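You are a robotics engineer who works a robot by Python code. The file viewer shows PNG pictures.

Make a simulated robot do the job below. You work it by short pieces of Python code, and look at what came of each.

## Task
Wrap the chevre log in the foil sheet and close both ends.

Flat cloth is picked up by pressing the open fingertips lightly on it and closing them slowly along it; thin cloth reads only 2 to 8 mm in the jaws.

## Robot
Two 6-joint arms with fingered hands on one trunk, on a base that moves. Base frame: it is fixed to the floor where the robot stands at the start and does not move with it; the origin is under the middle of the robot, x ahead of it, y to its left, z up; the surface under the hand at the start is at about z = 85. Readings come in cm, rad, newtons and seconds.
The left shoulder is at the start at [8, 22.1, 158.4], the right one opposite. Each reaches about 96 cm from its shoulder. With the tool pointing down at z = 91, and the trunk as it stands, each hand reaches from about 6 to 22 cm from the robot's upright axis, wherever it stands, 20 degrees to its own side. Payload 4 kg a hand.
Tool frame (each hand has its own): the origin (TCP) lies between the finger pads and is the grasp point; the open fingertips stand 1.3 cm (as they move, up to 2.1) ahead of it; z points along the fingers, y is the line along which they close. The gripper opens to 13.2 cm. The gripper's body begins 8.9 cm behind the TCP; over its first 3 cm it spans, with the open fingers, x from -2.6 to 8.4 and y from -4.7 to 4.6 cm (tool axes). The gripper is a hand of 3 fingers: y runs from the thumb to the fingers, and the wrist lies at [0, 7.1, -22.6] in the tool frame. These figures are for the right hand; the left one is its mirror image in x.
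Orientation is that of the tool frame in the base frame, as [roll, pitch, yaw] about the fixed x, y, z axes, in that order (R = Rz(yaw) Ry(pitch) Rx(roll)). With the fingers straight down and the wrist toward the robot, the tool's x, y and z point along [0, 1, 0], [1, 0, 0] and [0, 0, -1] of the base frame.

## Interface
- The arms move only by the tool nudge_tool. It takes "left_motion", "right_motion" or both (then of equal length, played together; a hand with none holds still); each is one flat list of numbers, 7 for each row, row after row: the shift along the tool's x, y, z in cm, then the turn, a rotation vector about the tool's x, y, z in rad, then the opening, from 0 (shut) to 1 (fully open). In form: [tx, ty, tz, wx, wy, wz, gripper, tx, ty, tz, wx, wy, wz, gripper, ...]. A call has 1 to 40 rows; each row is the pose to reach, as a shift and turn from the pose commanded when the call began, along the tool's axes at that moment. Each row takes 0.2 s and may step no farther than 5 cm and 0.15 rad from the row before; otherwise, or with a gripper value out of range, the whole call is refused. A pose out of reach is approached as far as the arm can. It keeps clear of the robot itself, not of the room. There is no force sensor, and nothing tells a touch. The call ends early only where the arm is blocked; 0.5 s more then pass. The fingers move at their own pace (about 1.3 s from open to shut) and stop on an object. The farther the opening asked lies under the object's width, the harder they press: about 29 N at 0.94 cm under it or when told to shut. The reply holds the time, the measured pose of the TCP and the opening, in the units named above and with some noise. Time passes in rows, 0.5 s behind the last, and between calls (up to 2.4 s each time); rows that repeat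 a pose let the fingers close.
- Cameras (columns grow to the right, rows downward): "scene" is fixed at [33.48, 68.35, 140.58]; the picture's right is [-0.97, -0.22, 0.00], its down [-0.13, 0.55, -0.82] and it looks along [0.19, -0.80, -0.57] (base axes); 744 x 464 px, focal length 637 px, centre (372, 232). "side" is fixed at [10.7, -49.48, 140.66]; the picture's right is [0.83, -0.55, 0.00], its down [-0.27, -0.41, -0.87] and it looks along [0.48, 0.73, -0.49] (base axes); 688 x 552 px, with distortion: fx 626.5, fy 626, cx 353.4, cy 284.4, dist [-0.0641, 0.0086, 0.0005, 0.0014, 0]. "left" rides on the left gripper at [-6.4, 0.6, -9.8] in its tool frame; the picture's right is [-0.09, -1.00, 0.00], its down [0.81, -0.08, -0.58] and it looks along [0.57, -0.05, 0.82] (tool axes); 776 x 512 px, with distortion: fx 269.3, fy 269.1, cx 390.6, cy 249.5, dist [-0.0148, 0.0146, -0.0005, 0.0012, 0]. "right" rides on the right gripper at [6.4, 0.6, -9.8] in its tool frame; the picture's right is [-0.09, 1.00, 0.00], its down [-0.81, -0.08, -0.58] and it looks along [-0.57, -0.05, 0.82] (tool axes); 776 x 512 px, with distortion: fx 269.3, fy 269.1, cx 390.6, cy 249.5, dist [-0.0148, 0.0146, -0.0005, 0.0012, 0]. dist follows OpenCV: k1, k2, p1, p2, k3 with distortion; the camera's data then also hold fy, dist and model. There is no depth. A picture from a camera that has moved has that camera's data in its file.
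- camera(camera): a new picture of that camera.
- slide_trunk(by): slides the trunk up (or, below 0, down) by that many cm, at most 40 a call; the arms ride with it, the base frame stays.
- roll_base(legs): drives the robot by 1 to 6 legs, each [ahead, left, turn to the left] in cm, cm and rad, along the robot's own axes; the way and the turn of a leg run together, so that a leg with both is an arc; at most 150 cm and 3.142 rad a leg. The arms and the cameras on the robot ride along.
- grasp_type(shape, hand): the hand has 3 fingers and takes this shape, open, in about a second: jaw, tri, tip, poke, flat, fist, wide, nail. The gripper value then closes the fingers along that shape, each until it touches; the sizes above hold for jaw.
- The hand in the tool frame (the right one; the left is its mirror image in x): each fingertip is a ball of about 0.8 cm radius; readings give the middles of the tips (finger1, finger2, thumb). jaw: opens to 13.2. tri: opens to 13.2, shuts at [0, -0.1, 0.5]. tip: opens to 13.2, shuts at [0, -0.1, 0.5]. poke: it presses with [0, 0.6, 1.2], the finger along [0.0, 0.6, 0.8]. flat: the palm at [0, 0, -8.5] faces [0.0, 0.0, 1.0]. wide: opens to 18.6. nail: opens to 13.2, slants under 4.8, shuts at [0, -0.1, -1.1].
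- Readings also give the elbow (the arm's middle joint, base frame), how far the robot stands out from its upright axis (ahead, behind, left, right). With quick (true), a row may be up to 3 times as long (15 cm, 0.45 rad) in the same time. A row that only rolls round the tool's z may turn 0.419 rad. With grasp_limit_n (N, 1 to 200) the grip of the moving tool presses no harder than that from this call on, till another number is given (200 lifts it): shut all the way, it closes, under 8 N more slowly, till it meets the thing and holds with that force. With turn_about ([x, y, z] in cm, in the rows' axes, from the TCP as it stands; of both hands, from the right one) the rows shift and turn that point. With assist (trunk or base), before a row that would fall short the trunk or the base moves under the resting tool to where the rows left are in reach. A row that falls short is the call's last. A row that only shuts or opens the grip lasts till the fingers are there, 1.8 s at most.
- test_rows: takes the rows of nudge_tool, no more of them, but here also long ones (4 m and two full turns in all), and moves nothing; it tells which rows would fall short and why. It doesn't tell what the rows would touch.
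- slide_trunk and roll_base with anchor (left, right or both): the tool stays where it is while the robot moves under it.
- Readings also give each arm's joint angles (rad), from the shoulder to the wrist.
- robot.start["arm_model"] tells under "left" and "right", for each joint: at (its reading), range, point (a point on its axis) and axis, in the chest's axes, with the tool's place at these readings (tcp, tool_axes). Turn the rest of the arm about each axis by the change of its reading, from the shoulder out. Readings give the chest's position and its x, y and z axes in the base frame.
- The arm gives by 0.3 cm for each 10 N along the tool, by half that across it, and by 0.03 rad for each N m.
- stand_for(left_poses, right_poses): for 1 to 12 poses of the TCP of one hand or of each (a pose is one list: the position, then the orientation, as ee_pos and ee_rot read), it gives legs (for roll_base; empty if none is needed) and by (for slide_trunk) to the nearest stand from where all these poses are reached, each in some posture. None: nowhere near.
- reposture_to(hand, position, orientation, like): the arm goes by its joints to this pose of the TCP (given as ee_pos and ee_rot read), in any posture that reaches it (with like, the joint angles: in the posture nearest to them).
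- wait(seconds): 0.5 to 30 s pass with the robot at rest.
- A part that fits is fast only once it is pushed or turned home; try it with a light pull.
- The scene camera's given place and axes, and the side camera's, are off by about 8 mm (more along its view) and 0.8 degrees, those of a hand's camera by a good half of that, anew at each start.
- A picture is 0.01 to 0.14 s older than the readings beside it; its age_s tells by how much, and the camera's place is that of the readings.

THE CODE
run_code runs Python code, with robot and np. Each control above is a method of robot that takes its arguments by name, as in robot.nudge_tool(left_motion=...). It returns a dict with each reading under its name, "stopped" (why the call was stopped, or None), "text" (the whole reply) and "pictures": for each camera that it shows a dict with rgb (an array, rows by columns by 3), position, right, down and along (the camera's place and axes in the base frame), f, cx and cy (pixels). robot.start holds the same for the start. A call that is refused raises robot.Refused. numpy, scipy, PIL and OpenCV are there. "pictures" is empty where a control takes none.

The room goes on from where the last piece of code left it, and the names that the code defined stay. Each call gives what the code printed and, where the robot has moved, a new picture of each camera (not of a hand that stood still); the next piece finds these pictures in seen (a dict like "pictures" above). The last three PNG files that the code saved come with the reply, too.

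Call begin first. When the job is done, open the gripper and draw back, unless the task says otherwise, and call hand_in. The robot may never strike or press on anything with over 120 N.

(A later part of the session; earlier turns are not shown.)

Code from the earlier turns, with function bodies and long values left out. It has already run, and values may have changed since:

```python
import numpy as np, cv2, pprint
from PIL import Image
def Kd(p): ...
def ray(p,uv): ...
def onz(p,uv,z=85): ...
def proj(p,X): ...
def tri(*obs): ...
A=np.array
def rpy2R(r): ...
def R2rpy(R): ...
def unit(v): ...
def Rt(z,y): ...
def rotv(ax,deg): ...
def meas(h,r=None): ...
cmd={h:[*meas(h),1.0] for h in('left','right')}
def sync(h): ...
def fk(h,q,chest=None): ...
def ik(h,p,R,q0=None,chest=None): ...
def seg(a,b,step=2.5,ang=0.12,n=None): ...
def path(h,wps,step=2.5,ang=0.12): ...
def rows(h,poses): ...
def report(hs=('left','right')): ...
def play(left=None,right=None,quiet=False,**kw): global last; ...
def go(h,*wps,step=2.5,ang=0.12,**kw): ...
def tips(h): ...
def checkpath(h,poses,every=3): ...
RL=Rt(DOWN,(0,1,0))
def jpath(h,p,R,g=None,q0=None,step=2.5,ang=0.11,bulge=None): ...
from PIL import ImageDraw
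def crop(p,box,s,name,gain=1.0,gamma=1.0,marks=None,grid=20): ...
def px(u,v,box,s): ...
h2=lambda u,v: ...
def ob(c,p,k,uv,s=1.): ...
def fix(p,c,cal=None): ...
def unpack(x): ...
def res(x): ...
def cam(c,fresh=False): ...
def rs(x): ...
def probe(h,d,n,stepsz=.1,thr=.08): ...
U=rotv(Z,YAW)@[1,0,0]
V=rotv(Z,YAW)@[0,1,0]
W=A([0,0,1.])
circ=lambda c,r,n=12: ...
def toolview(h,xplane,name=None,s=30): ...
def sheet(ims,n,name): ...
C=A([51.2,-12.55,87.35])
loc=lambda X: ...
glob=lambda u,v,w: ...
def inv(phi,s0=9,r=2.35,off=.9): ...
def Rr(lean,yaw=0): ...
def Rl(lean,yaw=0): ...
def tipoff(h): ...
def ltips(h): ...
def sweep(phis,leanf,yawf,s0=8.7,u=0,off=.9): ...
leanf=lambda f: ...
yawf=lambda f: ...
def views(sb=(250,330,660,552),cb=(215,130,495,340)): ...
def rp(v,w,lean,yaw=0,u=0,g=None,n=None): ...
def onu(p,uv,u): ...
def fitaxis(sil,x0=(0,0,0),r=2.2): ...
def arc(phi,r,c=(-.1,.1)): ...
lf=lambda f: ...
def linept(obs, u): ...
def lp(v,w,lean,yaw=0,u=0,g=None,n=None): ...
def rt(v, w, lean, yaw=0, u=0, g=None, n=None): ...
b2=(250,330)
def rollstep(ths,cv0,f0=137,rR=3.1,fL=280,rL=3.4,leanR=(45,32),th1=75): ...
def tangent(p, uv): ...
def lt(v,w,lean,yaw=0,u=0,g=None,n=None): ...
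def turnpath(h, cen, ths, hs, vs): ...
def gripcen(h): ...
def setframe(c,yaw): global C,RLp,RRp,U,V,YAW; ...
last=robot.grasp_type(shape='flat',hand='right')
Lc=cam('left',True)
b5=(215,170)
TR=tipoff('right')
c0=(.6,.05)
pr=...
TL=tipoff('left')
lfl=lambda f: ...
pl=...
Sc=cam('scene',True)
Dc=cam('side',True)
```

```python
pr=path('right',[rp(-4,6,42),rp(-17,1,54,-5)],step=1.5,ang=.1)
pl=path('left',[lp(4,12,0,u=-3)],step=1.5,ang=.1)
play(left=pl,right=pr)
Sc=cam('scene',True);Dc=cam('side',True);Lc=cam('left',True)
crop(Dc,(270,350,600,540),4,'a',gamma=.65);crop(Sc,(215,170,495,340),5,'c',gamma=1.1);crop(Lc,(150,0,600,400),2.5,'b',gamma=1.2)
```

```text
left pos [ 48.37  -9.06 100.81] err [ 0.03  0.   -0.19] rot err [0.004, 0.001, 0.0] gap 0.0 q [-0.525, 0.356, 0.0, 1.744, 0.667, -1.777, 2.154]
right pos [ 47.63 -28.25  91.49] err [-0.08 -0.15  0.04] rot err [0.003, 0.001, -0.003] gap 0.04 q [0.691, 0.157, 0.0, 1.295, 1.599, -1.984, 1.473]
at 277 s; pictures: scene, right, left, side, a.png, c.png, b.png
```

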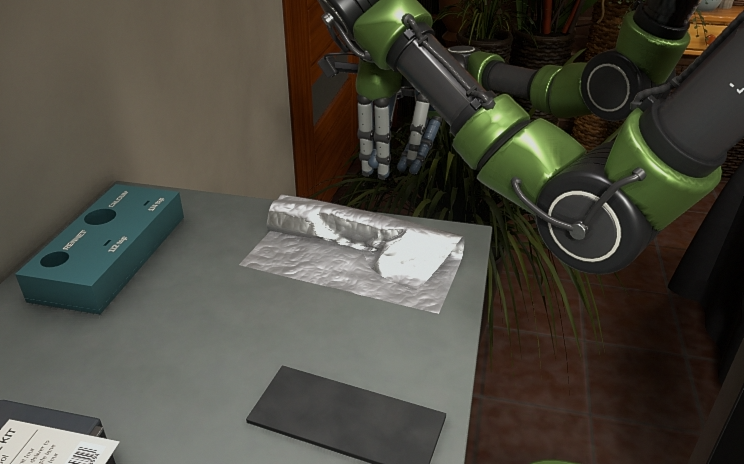

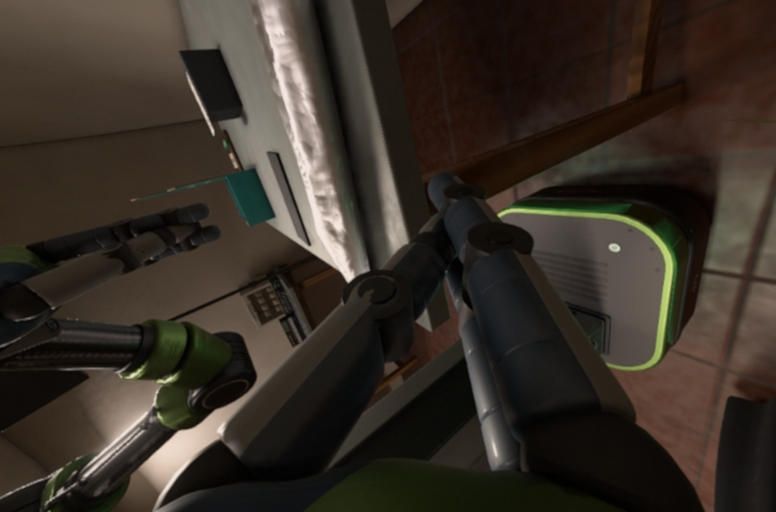

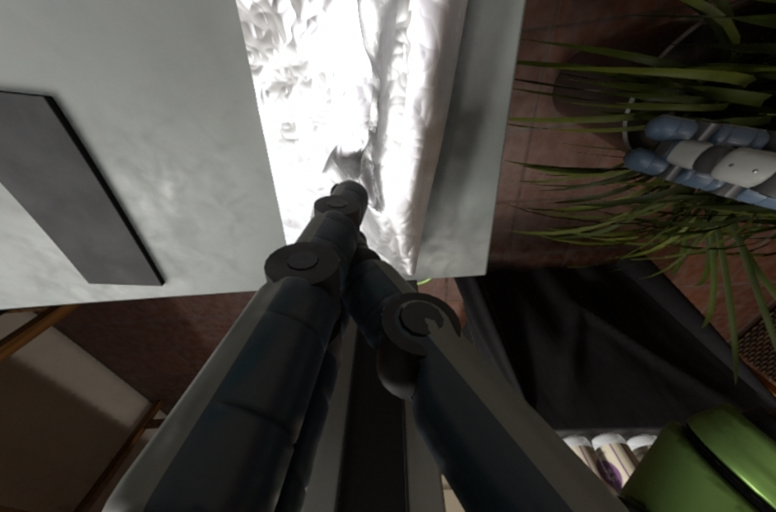

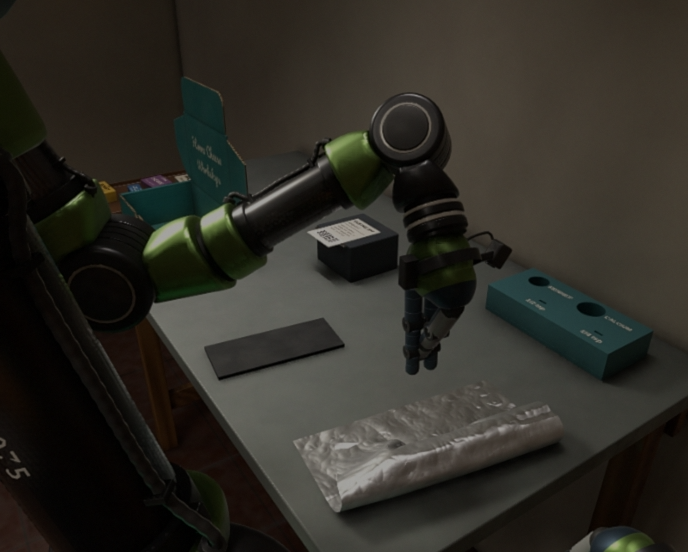

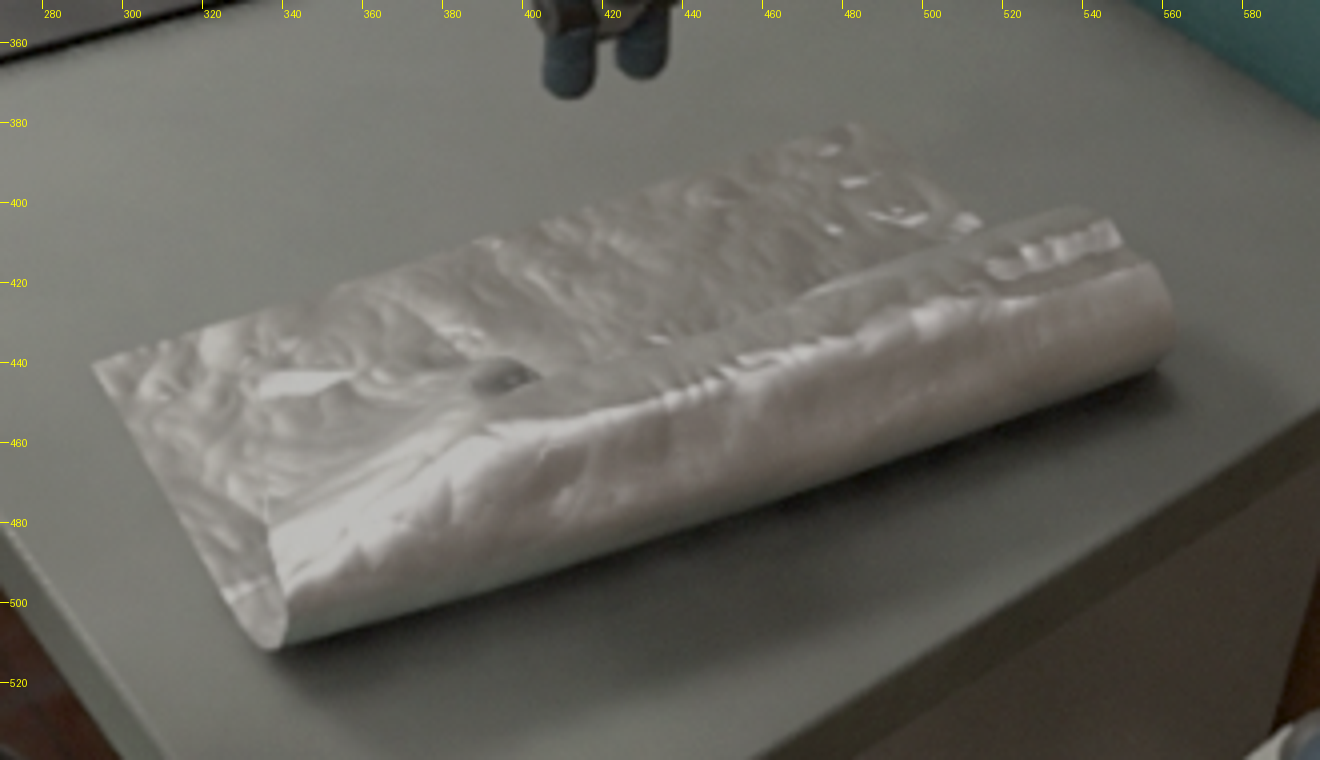

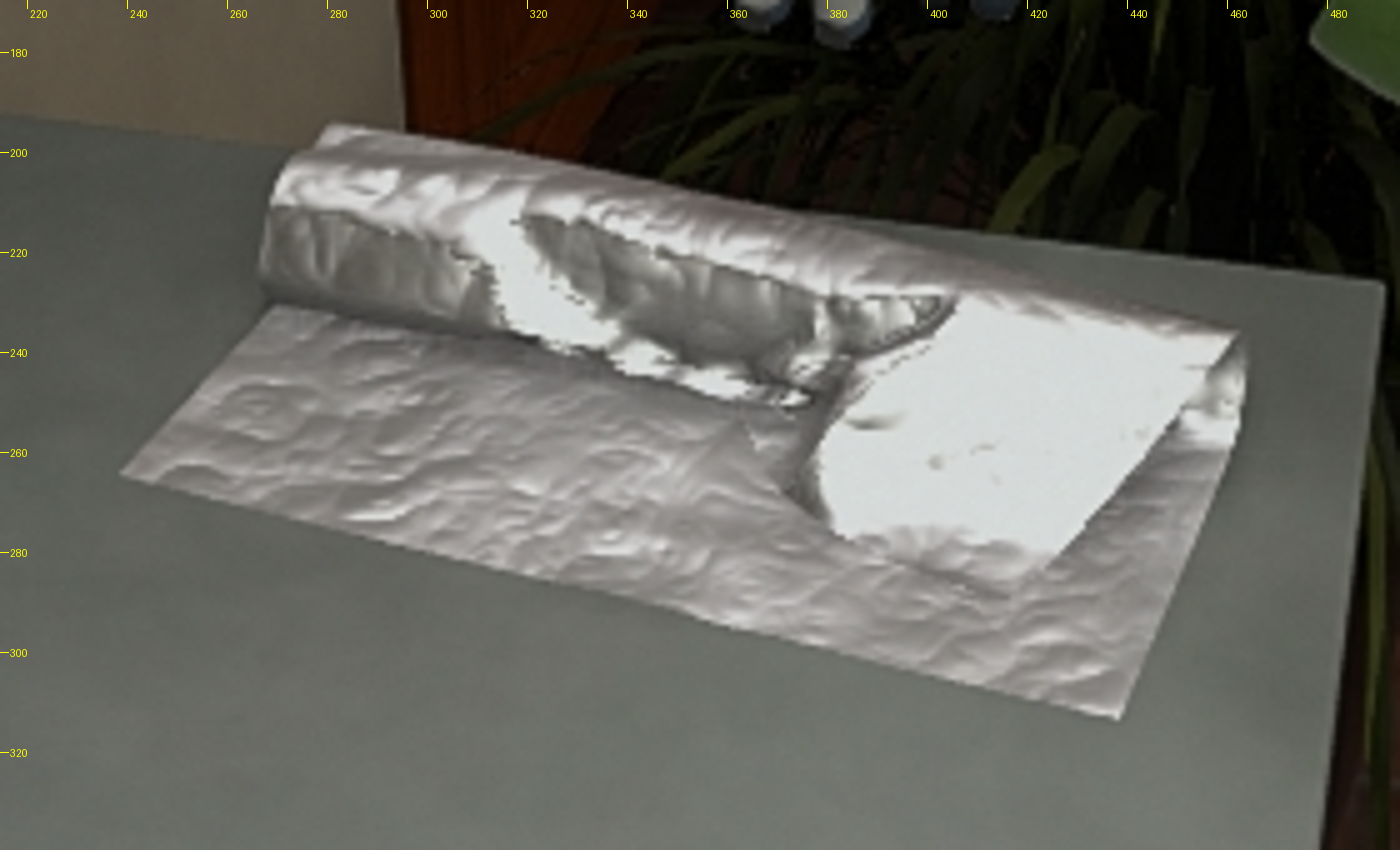

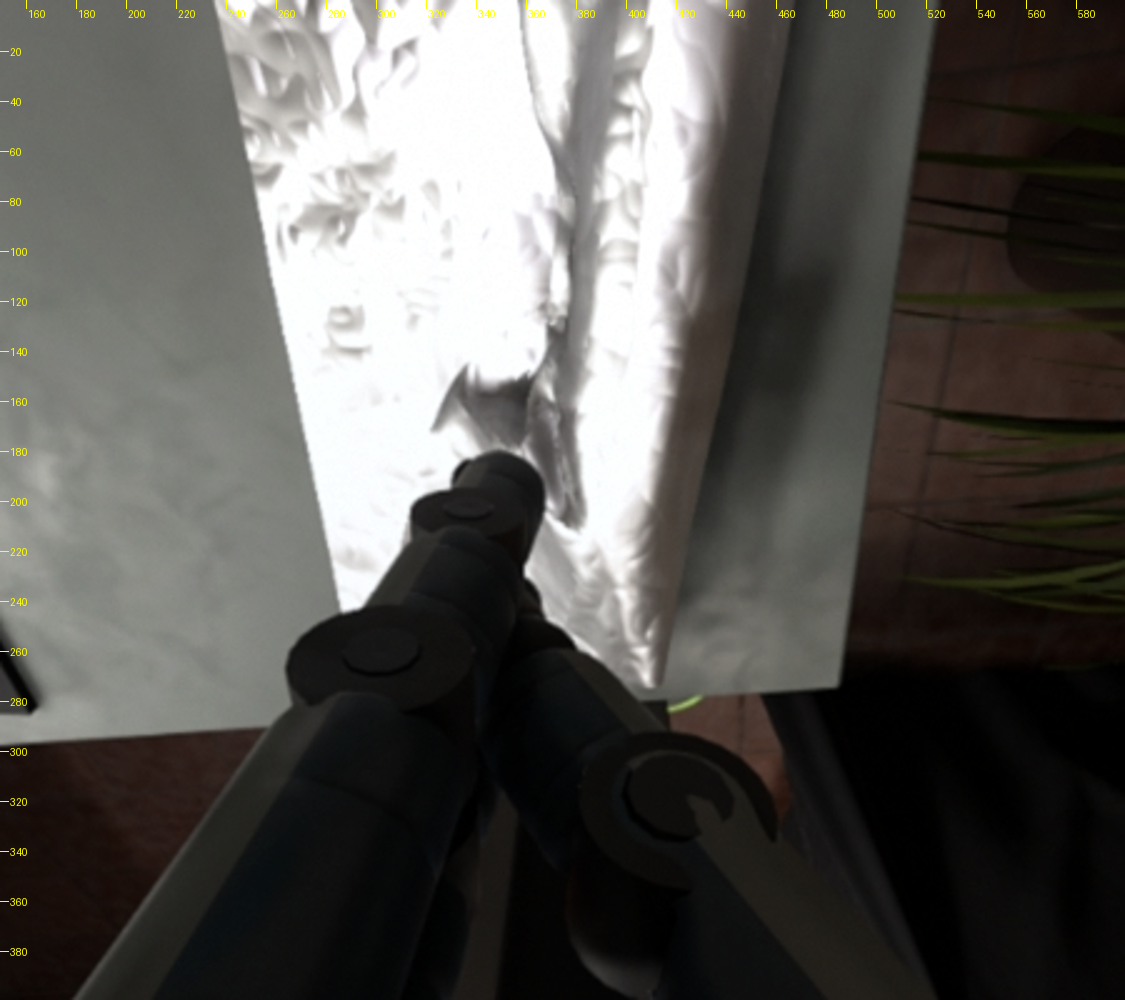

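```python
Rc=cam('right')
print('NL',loc(onz(Sc,px(1120,718,b5,5),85.1)),'FL',loc(onz(Sc,px(120,473,b5,5),85.1)))
print('lip',A([loc(onz(Sc,px(*uv,b5,5),85.4)) for uv in[(1025,590),(840,545),(750,450),(600,370),(430,340)]]))
b4=(270,350)
for p,uv in[(Dc,px(300,645,b4,4)),(Dc,px(500,585,b4,4)),(Dc,px(700,522,b4,4)),(Dc,px(900,455,b4,4)),(Dc,px(1150,372,b4,4)),(Lc,px(790,20,(150,0),2.5)),(Lc,px(745,270,(150,0),2.5)),(Lc,px(700,500,(150,0),2.5)),(Lc,px(570,250,(150,0),2.5)),(Dc,px(700,335,b4,4)),(Dc,px(580,365,b4,4)),(Dc,px(900,260,b4,4)),(Sc,px(560,160,b5,5)),(Sc,px(740,200,b5,5)),(Sc,px(950,248,b5,5))]: print(*tangent(p,uv))
```

```text
NL [-15.62  12.87  -2.3 ] FL [14.22 14.25 -2.3 ]
lip [[-11.67   9.22  -2.  ]
 [ -6.27   9.41  -2.  ]
 [ -2.18   6.35  -2.  ]
 [  3.57   4.46  -2.  ]
 [  9.02   5.1   -2.  ]]
[-0.78 -0.62] 1.6010155351825617 -14.280159151228627
[-0.79 -0.62] 1.7422138817282544 -8.248384228536626
[-0.79 -0.62] 1.8330128678725828 -1.8210778640683092
[-0.79 -0.62] 1.8418733299694239 5.078375336711943
[-0.79 -0.62] 1.9060869706037025 14.40179959114321
[-0.98  0.19] 1.6601005703139764 6.552529569382998
[-0.98  0.19] 1.73030960615371 1.02966064875907
[-0.98  0.19] 1.6809095609221187 -6.372762378902114
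[-1.   -0.04] -3.4952345462372865 1.0633261261141103
[-0.74 -0.67] -3.2252280599306644 0.06778495652712063
[-0.74 -0.68] -3.402472406483433 -3.9054074336733877
[-0.74 -0.68] -3.617255376420701 7.302595192869719
[-0.57  0.82] 1.6966872324084505 7.486731732611968
[-0.57  0.82] 1.7557932273290007 1.3656157185013824
[-0.57  0.82] 1.783076322091567 -5.484695193726336
at 277 s; pictures: none, as the robot has not moved
```

```python
RP=rotv((0,1,0),-25)@rotv((1,0,0),-10)@RL
print(ik('left',A([32,30,106]),RP))
pl=path('left',[lp(18,13,15,u=-3),((32,30,106),RP,None)],step=2.5,ang=.1);checkpath('left',pl,6)
pr=path('right',[rp(-12,8,38)],step=2,ang=.1)
play(left=pl,right=pr)
last=robot.grasp_type(shape='jaw',hand='right');cmd['right'][2]=1
def grip_roll(cv,a0=22,a1=-18,u=0,w=-.25,rr=2.5,gopen=.54,F=5,up=4.5):
    sh=lambda a,s:(s*np.cos(np.radians(a)),s*np.sin(np.radians(a)))
    dv,dw=sh(a0,.5)
    go('right',rt(cv+dv-up*np.sin(np.radians(a0))*.6,w+dw+up,a0,u=u,g=gopen),step=1.5,ang=.12,quiet=True)
    go('right',rt(cv+dv,w+dw,a0,u=u),rt(cv,w,a0,u=u,g=.4,n=3),step=.9,quiet=True)
    go('right',(None,None,0,1),(None,None,0,6),grasp_limit_n=F,quiet=True)
    t=ltips('right');c=((t[0]+t[1])/2+t[2])/2;print('grip gap',last['right_finger_gap'],'centre',c,'tips',t[:,1:].ravel())
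    if last['right_finger_gap']<3.9: raise RuntimeError('no log')
    ths=np.r_[np.linspace(0,a0-a1,15)[1:],a0-a1]
    play(right=turnpath('right',gripcen('right'),ths,0*ths,rr*np.radians(ths)),quiet=True)
    t=ltips('right');c=((t[0]+t[1])/2+t[2])/2;print('end gap',last['right_finger_gap'],'centre',c,'tips',t[:,1:].ravel())
    p,R,_=cmd['right']
    go('right',(p+.5*R[:,1],R,gopen-.03,1),(None,None,None,4),quiet=True)
    go('right',(cmd['right'][0]+up*unit(W-R[:,2]),None,None),step=1,quiet=True)
    return c[1]
go('right',rt(-2,9,24,g=.54),step=1.5)
cv=grip_roll(.65)
Sc=cam('scene',True);crop(Sc,(215,170,495,340),5,'c',gamma=1.1)
```

```text
(array([ 0.76, -0.43,  0.  ,  2.57,  1.05, -2.01,  1.27]), 5.69)
0 [ 48.8   -6.69 101.24] [-0.45  0.34  0.    1.77  0.74 -1.8   2.12] 0.0
6 [ 49.63   7.07 102.73] [-0.06  0.23  0.    1.89  1.06 -1.95  1.96] 0.0
9 [ 45.22  12.8  103.55] [ 0.09  0.07  0.    2.13  1.08 -2.01  1.89] 0.16
10 [ 43.75  14.71 103.82] [ 0.14  0.01  0.    2.21  1.08 -2.01  1.85] 0.6
11 [ 42.28  16.62 104.09] [ 0.2  -0.05  0.    2.27  1.09 -2.01  1.8 ] 1.06
12 [ 40.81  18.53 104.37] [ 0.27 -0.11  0.    2.33  1.09 -2.01  1.75] 1.55
13 [ 39.35  20.44 104.64] [ 0.34 -0.17  0.    2.39  1.09 -2.01  1.68] 2.08
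14 [ 37.88  22.36 104.91] [ 0.42 -0.23  0.    2.44  1.09 -2.01  1.61] 2.67
15 [ 36.41  24.27 105.18] [ 0.5  -0.28  0.    2.48  1.08 -2.01  1.53] 3.32
16 [ 34.94  26.18 105.46] [ 0.59 -0.34  0.    2.52  1.07 -2.01  1.45] 4.04
17 [ 33.47  28.09 105.73] [ 0.67 -0.39  0.    2.55  1.06 -2.01  1.36] 4.83
18 [ 32.  30. 106.] [ 0.76 -0.43  0.    2.57  1.05 -2.01  1.27] 5.69
STOP None t: 279.4
left_ee_pos: [44.63, 13.54, 103.32]
left_ee_rot: [-2.918, 0.157, 3.024]
left_finger_gap: 0.0
left_shape: flat
left_fingertips: [[-1.17, 2.08, 1.58], [1.2, 1.97, 1.68], [0.0, 2.46, -0.02]]
left_joint angles: [0.105, 0.038, 0.0, 2.178, 1.08, -2.009, 1.873]
left_elbow: [13.4, 22.57, 106.17]
left hand out of reach, approached as far as the arm can: row 11 (row 11: joint 5 at its end (1 is at the shoulder); short by 1.4 cm and 0.017 rad)
right_ee_pos: [48.71, -22.44, 98.42]
right_ee_rot: [-2.472, 0.003, -0.195]
right_finger_gap: 0.04
right_shape: flat
right_fingertips: [[1.19, 2.62, 1.59], [-1.2, 2.56, 1.66], [0.03, 2.52, 0.07]]
right_joint angles: [0.485, 0.103, 0.0, 1.731, 1.442, -1.901, 1.785]
right_elbow: [14.87, -25.64, 106.27]
left joints allow a turn about the tool's z of: [0.0, -1.222]
right joints allow a turn about the tool's z of: [1.222, -0.175]
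trunk travel left (down, up): [-68.7, 15.3]
robot x, y, heading: [0.23, -0.37, -0.001]
stands out: [56.2, 29.0, 31.9, 47.0]
chest position: [0.19, 0.09, 143.45]
chest axes: [[1.0, 0.0, -0.002], [0.0, 1.0, 0.0004], [0.002, -0.0004, 1.0]]
left pos [ 44.63  13.54 103.32] err [ 12.63 -16.46  -2.68] rot err [-0.031, 0.282, -0.131] gap 0.0 q [0.105, 0.038, 0.0, 2.178, 1.08, -2.009, 1.873]
right pos [ 48.71 -22.44  98.42] err [-0.09 -0.07  0.14] rot err [0.007, 0.002, -0.003] gap 0.04 q [0.485, 0.103, 0.0, 1.731, 1.442, -1.901, 1.785]
Traceback (most recent call last):
  File "code66", line 6, in <module>
    play(left=pl,right=pr)
    ~~~~^^^^^^^^^^^^^^^^^^
  File "code3", line 67, in play
    raise RuntimeError('stopped')
RuntimeError: stopped
at 279 s; pictures: scene, right, left, side
```

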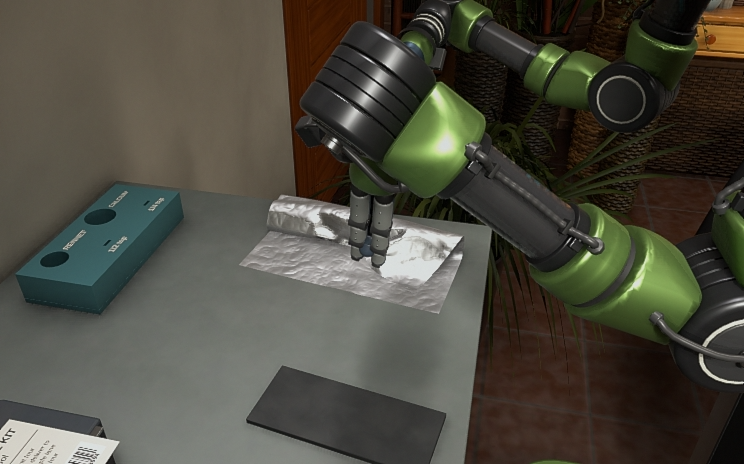

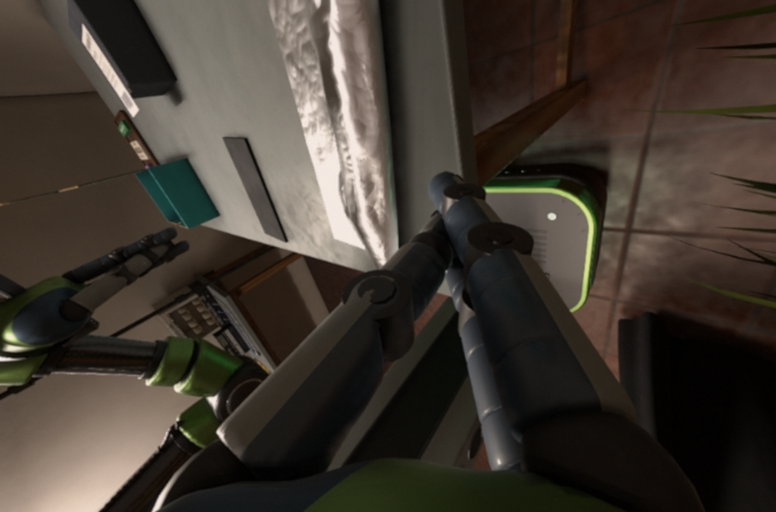

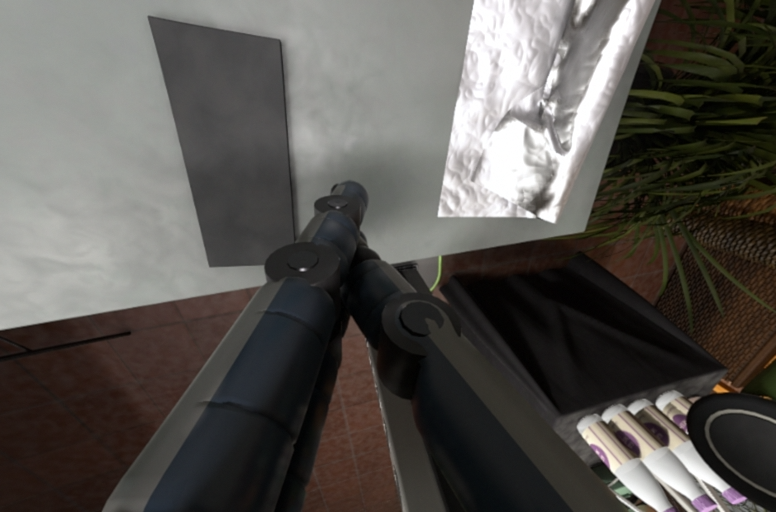

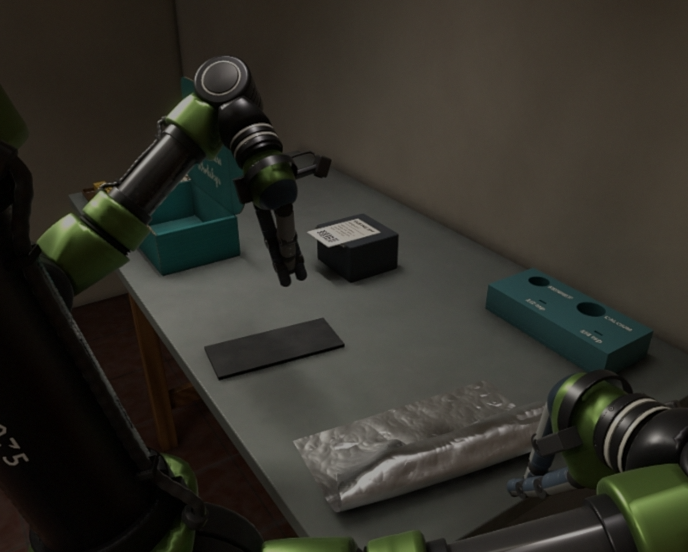

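```python
_play=play
def play(left=None,right=None,quiet=False,check=True,**kw):
    if check:
        for h,v in(('left',left),('right',right)):
            if not v: continue
            q=A(last[h+'_joint angles'])
            for i,(p,R,g) in enumerate(v):
                if i%3==0 or i==len(v)-1:
                    q,e=ik(h,p,R,q)
                    if e>.25: raise RuntimeError(f'{h} row {i} out of reach {p} {q} {e}')
    return _play(left=left,right=right,quiet=quiet,**kw)
qp=[0.0,1.05,0,.75,.75,-1.75,1.5];pp,RPk,pts=fk('left',qp);print(pp,RPk,pts[3],pts[5])
pl=jpath('left',pp,RPk,q0=qp);print(A([x[0] for x in pl])[::3])
play(left=pl)
sync('right')
last=robot.grasp_type(shape='jaw',hand='right');cmd['right'][2]=1
def grip_roll(cv,a0=22,a1=-18,u=0,w=-.25,rr=2.5,gopen=.54,F=5,up=4.5):
    sh=lambda a,s:(s*np.cos(np.radians(a)),s*np.sin(np.radians(a)))
    dv,dw=sh(a0,.5)
    go('right',rt(cv+dv-up*np.sin(np.radians(a0))*.6,w+dw+up,a0,u=u,g=gopen),step=1.5,ang=.12,quiet=True)
    go('right',rt(cv+dv,w+dw,a0,u=u),rt(cv,w,a0,u=u,g=.4,n=3),step=.9,quiet=True)
    go('right',(None,None,0,1),(None,None,0,6),grasp_limit_n=F,quiet=True)
    t=ltips('right');c=((t[0]+t[1])/2+t[2])/2;print('grip gap',last['right_finger_gap'],'centre',c,'tips',t[:,1:].ravel())
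    if last['right_finger_gap']<3.9: raise RuntimeError('no log')
    ths=np.r_[np.linspace(0,a0-a1,15)[1:],a0-a1]
    play(right=turnpath('right',gripcen('right'),ths,0*ths,rr*np.radians(ths)),quiet=True)
    t=ltips('right');c=((t[0]+t[1])/2+t[2])/2;print('end gap',last['right_finger_gap'],'centre',c,'tips',t[:,1:].ravel())
    p,R,_=cmd['right']
    go('right',(p+.5*R[:,1],R,gopen-.03,1),(None,None,None,4),quiet=True)
    go('right',(cmd['right'][0]+up*unit(W-R[:,2]),None,None),step=1,quiet=True)
    return c[1]
go('right',rt(-2,9,24,g=.54),step=1.5)
```

```text
[ 78.03  14.08 110.18] [[-0.97  0.18  0.14]
 [ 0.17  0.98 -0.05]
 [-0.14 -0.02 -0.99]] [ 42.02  22.15 128.19] [ 76.19  22.15 132.33]
[[ 47.07  13.71 102.96]
 [ 54.15  14.11 102.44]
 [ 60.72  14.34 102.77]
 [ 66.63  14.42 103.9 ]
 [ 71.71  14.37 105.75]
 [ 75.85  14.22 108.23]]
left pos [ 78.1   14.18 110.  ] err [ 0.07  0.1  -0.18] rot err [0.002, 0.0, 0.001] gap 0.0 q [0.003, 1.018, 0.0, 0.826, 0.756, -1.78, 1.527]
right pos [ 50.67 -13.67  96.79] err [ 0.19  0.09 -0.02] rot err [-0.004, -0.001, 0.001] gap 7.55 q [0.173, 0.075, 0.0, 1.854, 1.134, -1.709, 1.897]
at 287 s; pictures: scene, right, left, side
```

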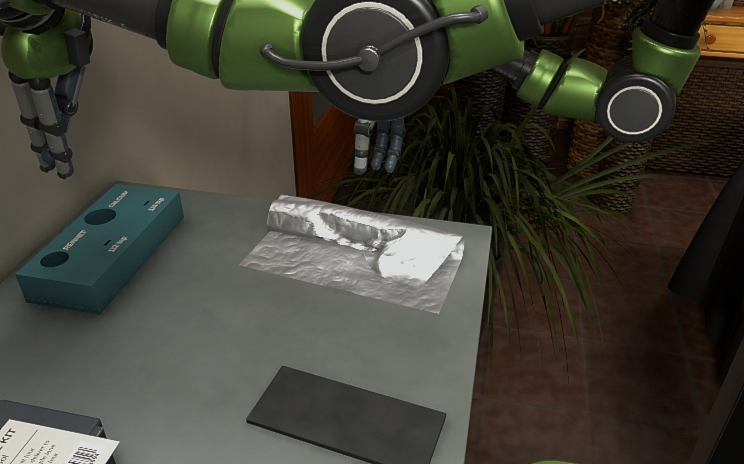

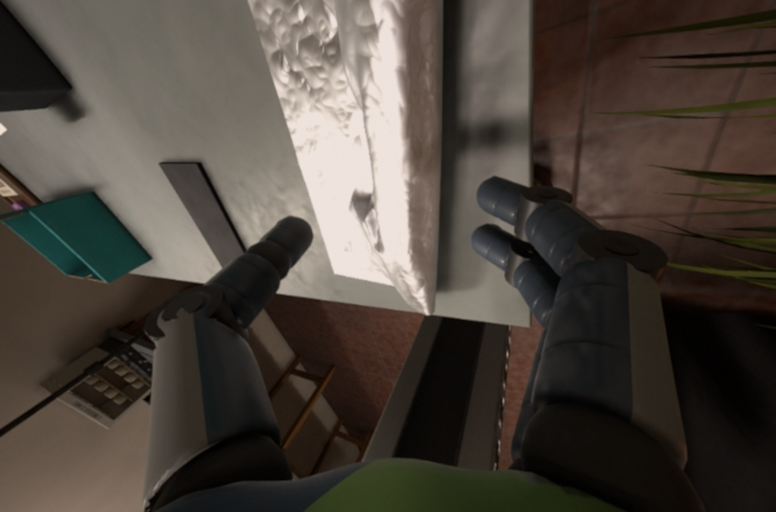

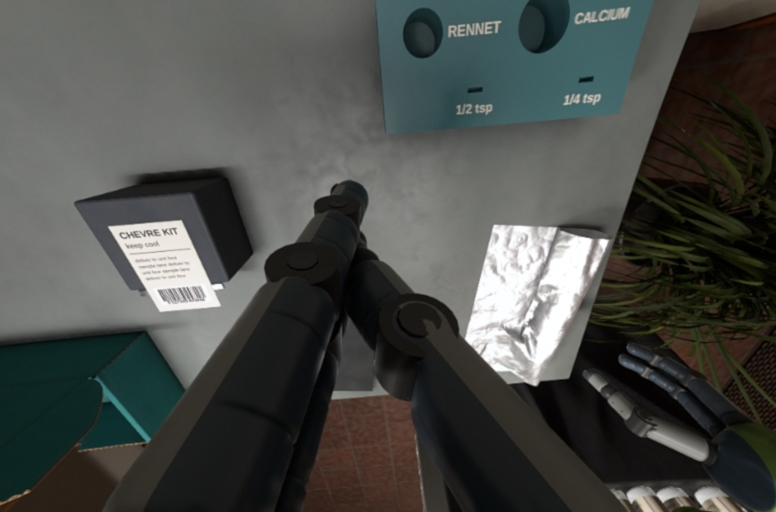

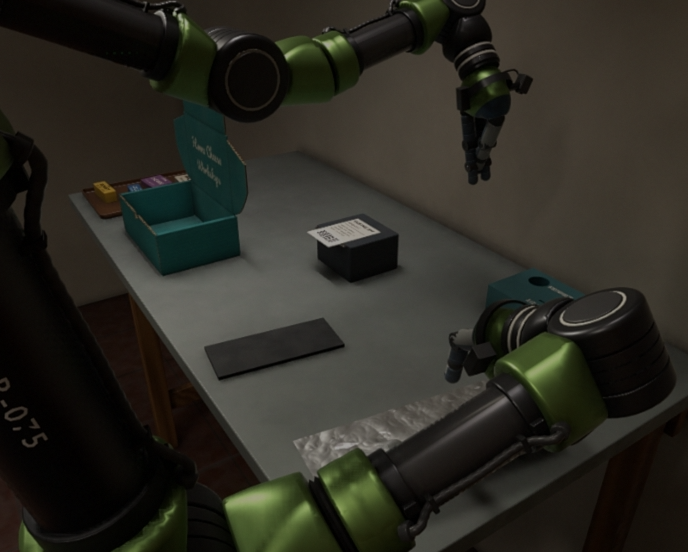

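```python
cv=grip_roll(.7,w=-.15)
Sc=cam('scene',True);crop(Sc,(215,170,495,340),5,'c',gamma=1.1)
```

```text
grip gap 4.6 centre [ 0.09  1.07 -0.29] tips [-1.9  -1.5  -1.85 -1.48  4.01  0.92]
end gap 4.57 centre [ 0.13  2.72 -0.12] tips [-0.37  0.83 -0.34  0.84  5.79 -1.09]
at 298 s; pictures: scene, right, side, c.png
```

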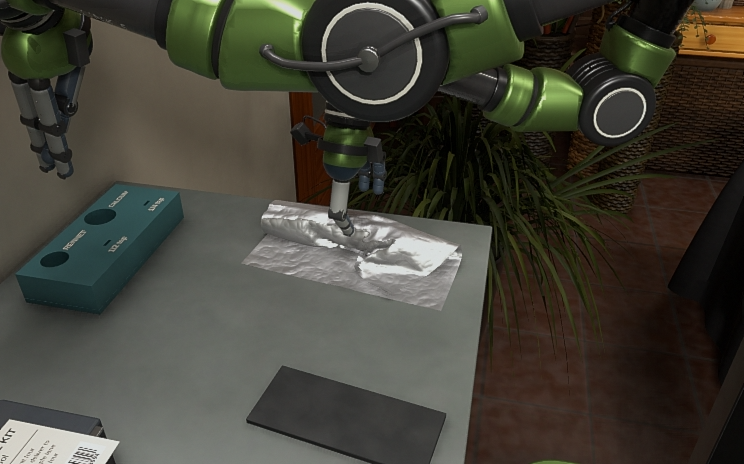

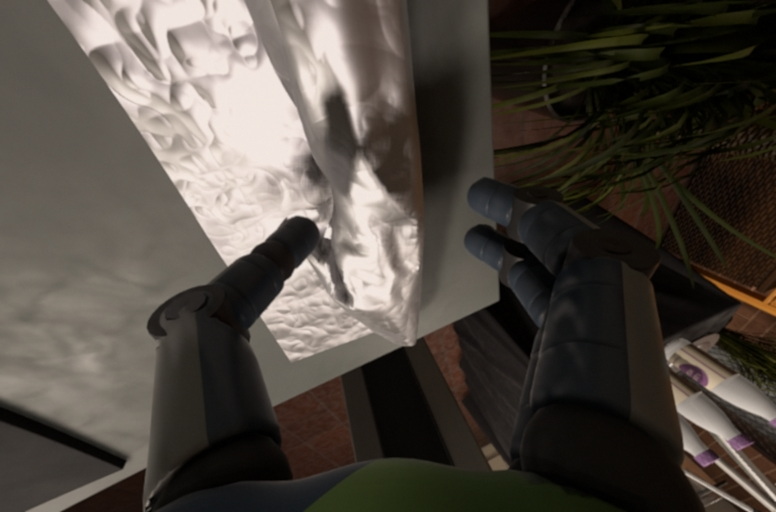

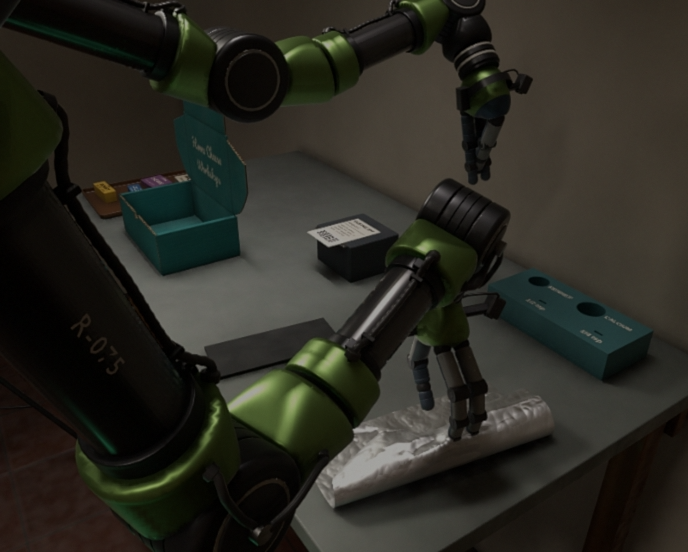

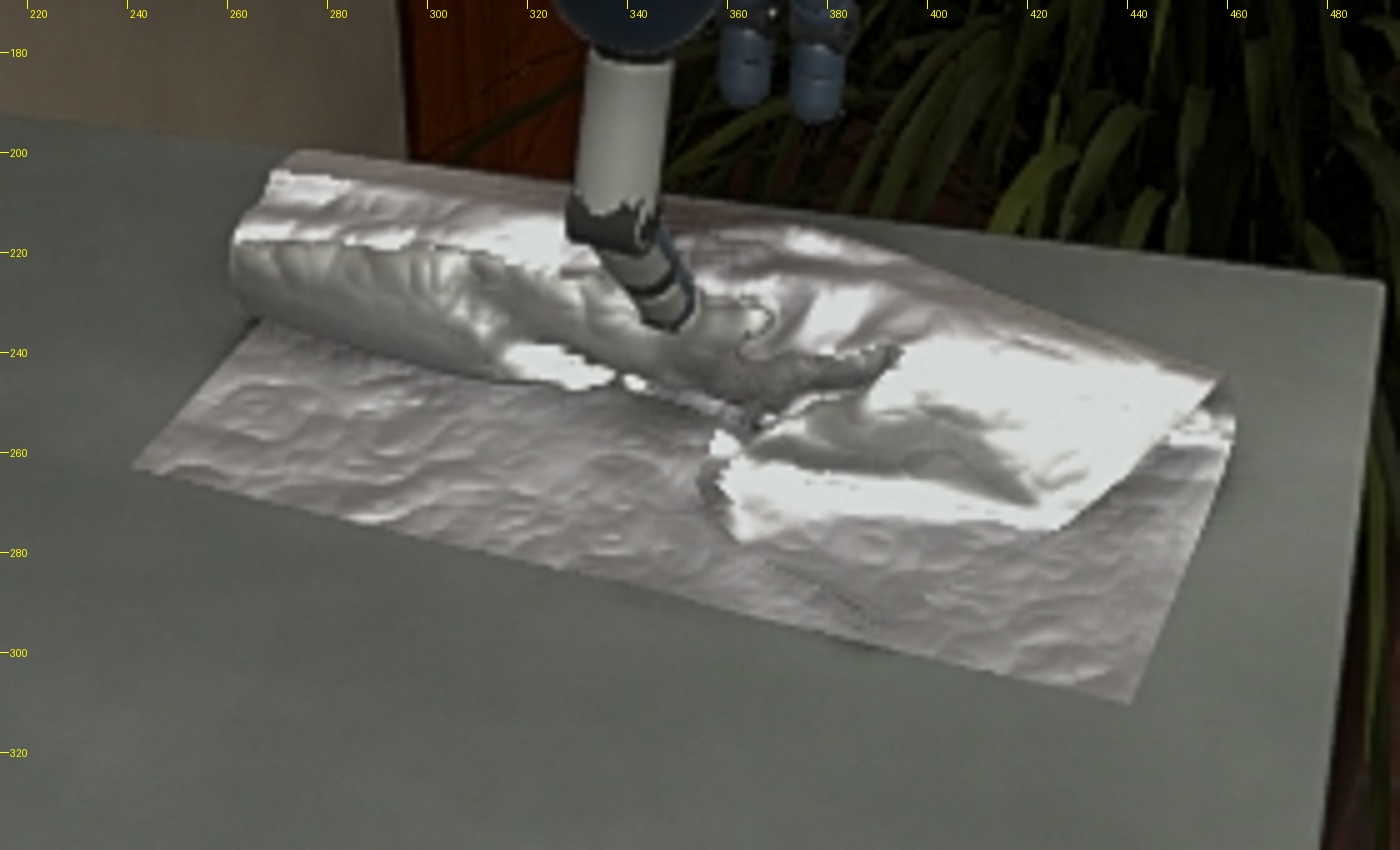

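```python
Rc=cam('right');Dc=cam('side')
for p,uv in[(Rc,(409,10)),(Rc,(416,100)),(Rc,(421,200)),(Rc,(421,280)),(Dc,(400,489)),(Dc,(480,459)),(Dc,(540,439))]: print(*tangent(p,uv))
cv=grip_roll(2.5,u=-4.3,w=-.15,gopen=.58)
Sc=cam('scene',True);crop(Sc,(215,170,495,340),5,'c',gamma=1.1)
```

```text
[-0.93  0.36] -0.01900147955968734 8.231256289749894
[-0.93  0.38] 0.15225055176352242 4.727148077525997
[-0.92  0.38] 0.2395132007645122 -0.8836624570878732
[-0.93  0.37] 0.035872100970100185 -7.643089402753378
[-0.78 -0.62] 1.234280413943054 -7.371433905290094
[-0.78 -0.63] 0.8496719984857535 3.4527829021399468
[-0.78 -0.63] 0.8522524005141605 12.280727352058372
grip gap 4.76 centre [-4.16  2.75 -0.22] tips [-0.19 -1.41 -0.14 -1.53  5.67  1.02]
end gap 4.75 centre [-4.2   4.57 -0.21] tips [ 1.55  0.79  1.53  0.66  7.61 -1.14]
at 310 s; pictures: scene, right, side, c.png
```

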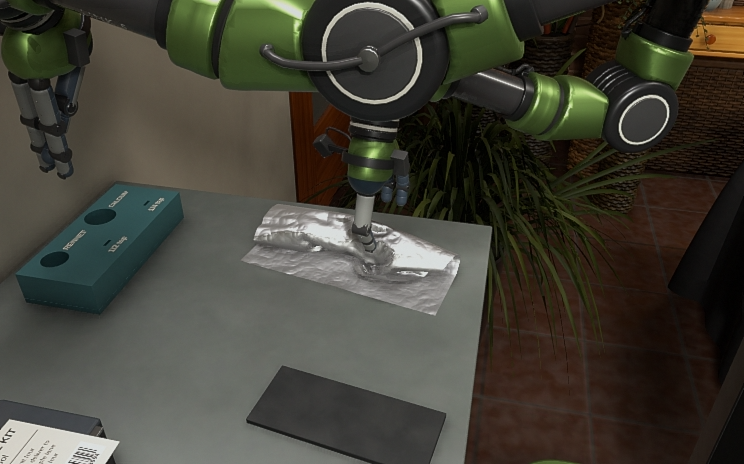

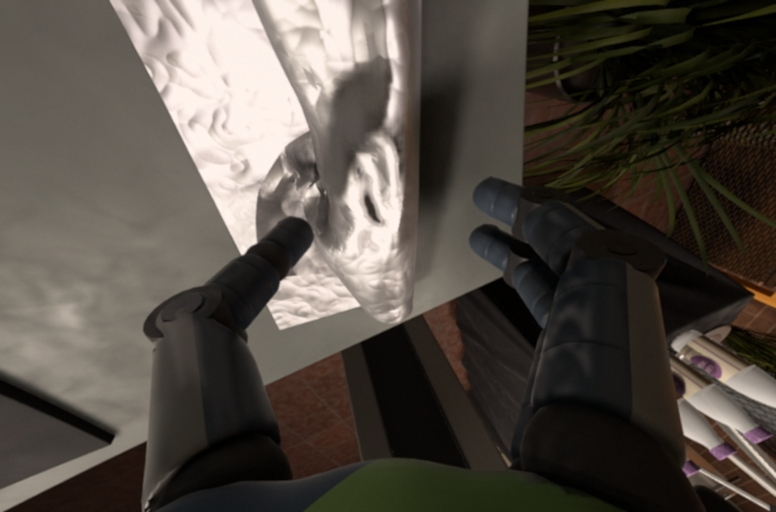

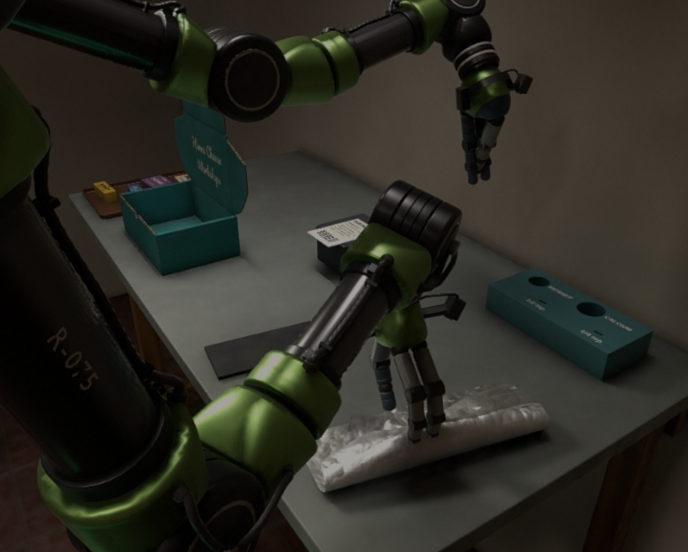

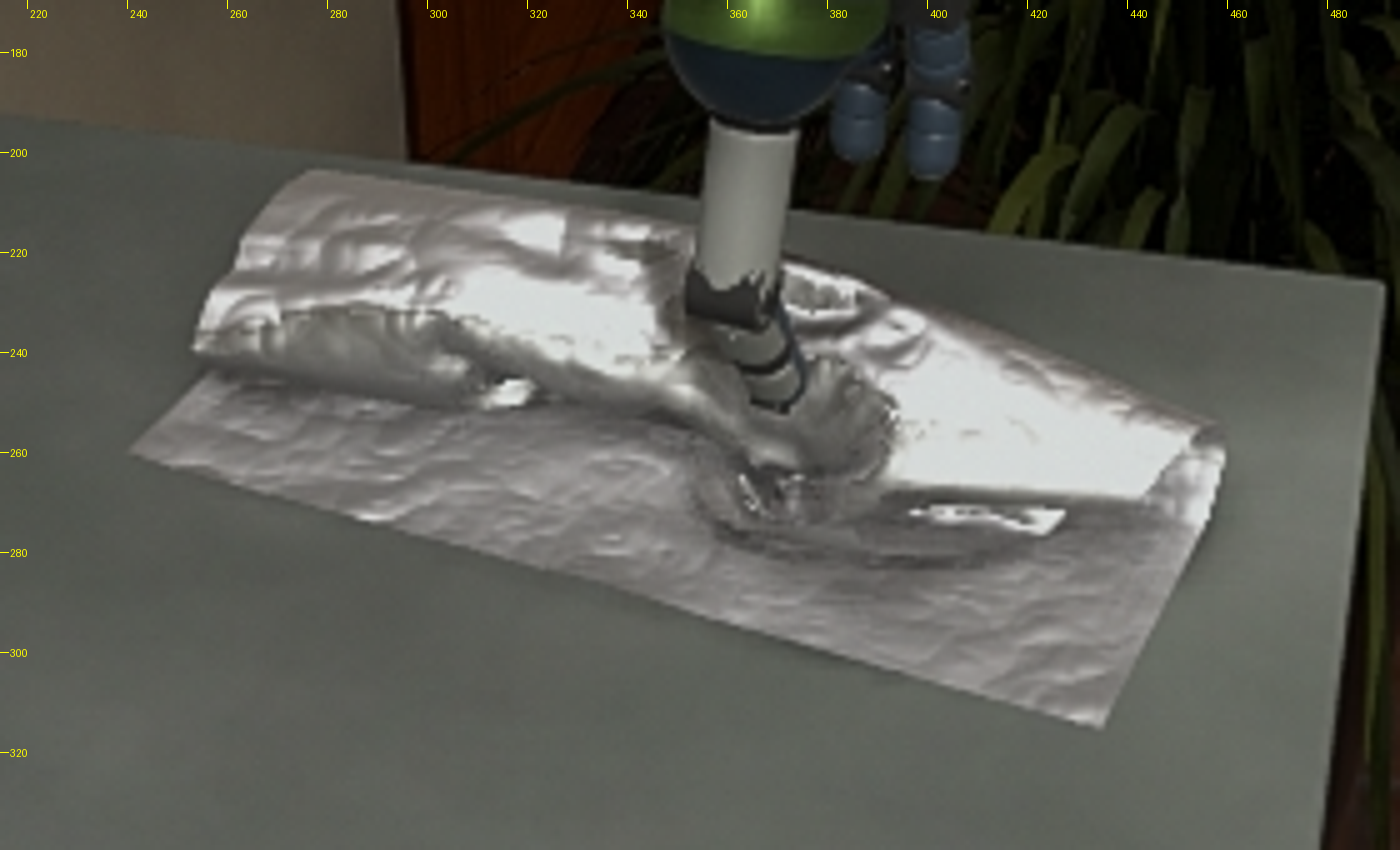

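```python
def topview(p,wz,name=None,ur=(-18,18),vr=(-6,18),s=32,gamma=1.0):
    us=np.arange(ur[1],ur[0],-1/s);vs=np.arange(vr[1],vr[0],-1/s);Vv,Uu=np.meshgrid(vs,us)
    X=C+Uu.ravel()[:,None]*U+Vv.ravel()[:,None]*V+wz*W
    uv=proj(p,X).astype(np.float32).reshape(Uu.shape+(2,))
    im=Image.fromarray(cv2.remap((255*(p['rgb']/255.)**gamma).astype(np.uint8),uv[...,0],uv[...,1],cv2.INTER_CUBIC));d=ImageDraw.Draw(im)
    for v in range(int(np.ceil(vr[0]/2))*2,int(vr[1]),2): x=(vr[1]-v)*s;d.line([(x,0),(x,10)],fill='red');d.text((x+2,10),str(v),fill='red');d.line([(x,im.height-10),(x,im.height)],fill='red')
    for u in range(int(np.ceil(ur[0]/2))*2,int(ur[1]),2): y=(ur[1]-u)*s;d.line([(0,y),(10,y)],fill='red');d.text((12,y-5),str(u),fill='red')
    for u in range(-16,17,4):
        for v in range(-8,25,4): x=(vr[1]-v)*s;y=(ur[1]-u)*s;d.ellipse([x-1.5,y-1.5,x+1.5,y+1.5],fill='red')
    if name: im.save(name+'.png')
    return im
go('right',rt(4.5,10,0,u=3,g=1),step=1.5)
Rc=cam('right',True);Sc=cam('scene',True)
topview(Rc,0,'a',gamma=1.5,s=28)
print('NL',loc(onz(Sc,px(1103,728,b5,5),85.1)),'FL',loc(onz(Sc,px(130,452,b5,5),85.1)))
```

```text
right pos [54.86 -7.73 97.77] err [ 0.16  0.04 -0.08] rot err [-0.003, 0.002, -0.0] gap 13.2 q [-0.164, 0.267, 0.0, 1.782, 0.653, -1.724, 2.138]
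NL [-15.34  13.42  -2.3 ] FL [14.51 13.27 -2.3 ]
at 312 s; pictures: scene, right, side, a.png
```

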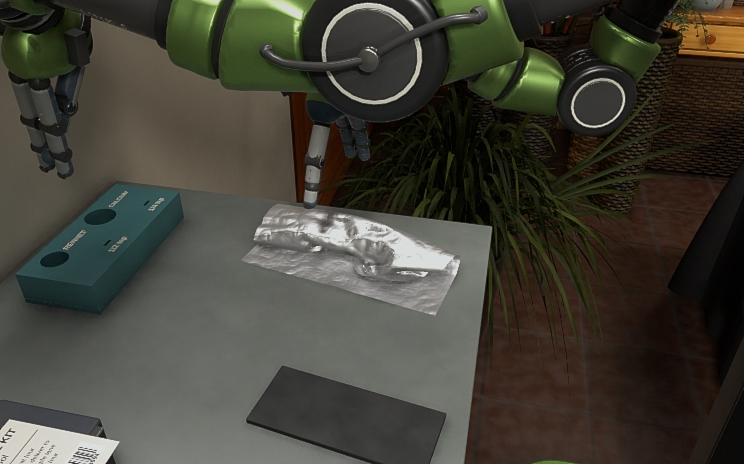

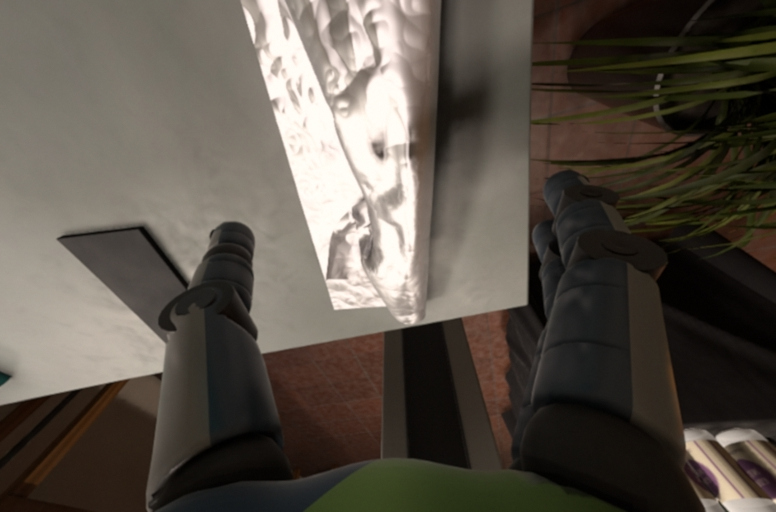

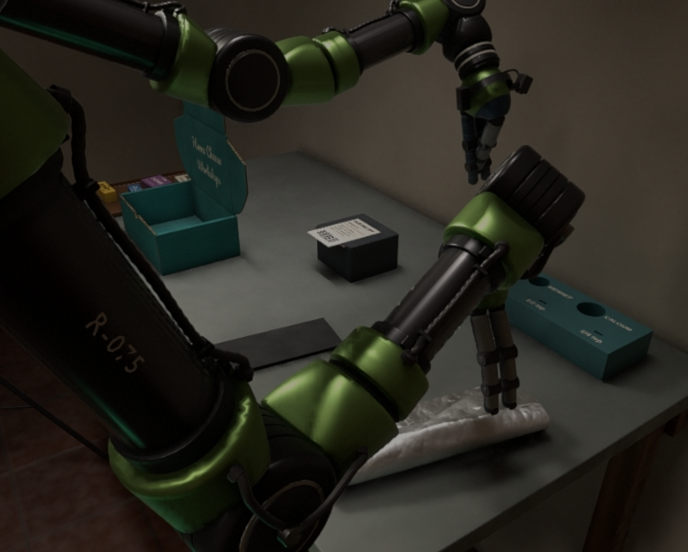

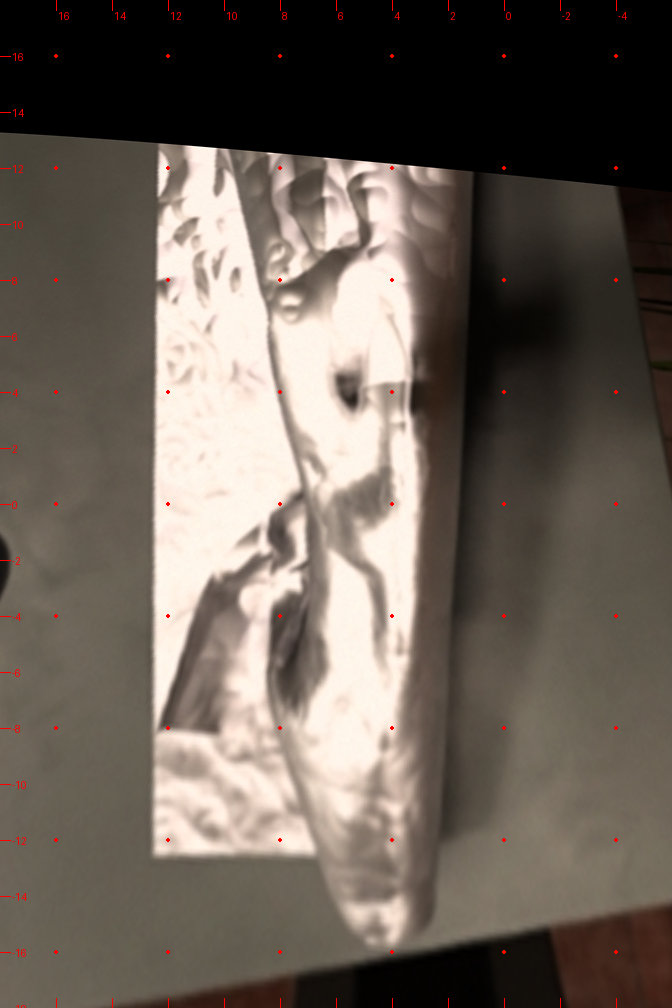

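```python
go('right',rt(3,7,20,u=4,g=.62),step=1.5,quiet=True)
cv=grip_roll(3.75,u=4.2,w=-.15,gopen=.62,rr=2.6)
Sc=cam('scene',True);crop(Sc,(215,170,495,340),5,'c',gamma=1.1)
```

```text
grip gap 4.14 centre [4.29 5.44 0.26] tips [ 2.59 -1.06  2.62 -1.18  8.28  1.64]
end gap 4.14 centre [4.35 7.73 0.64] tips [ 4.82  1.58  4.89  1.4  10.61 -0.21]
at 327 s; pictures: scene, right, side, c.png
```

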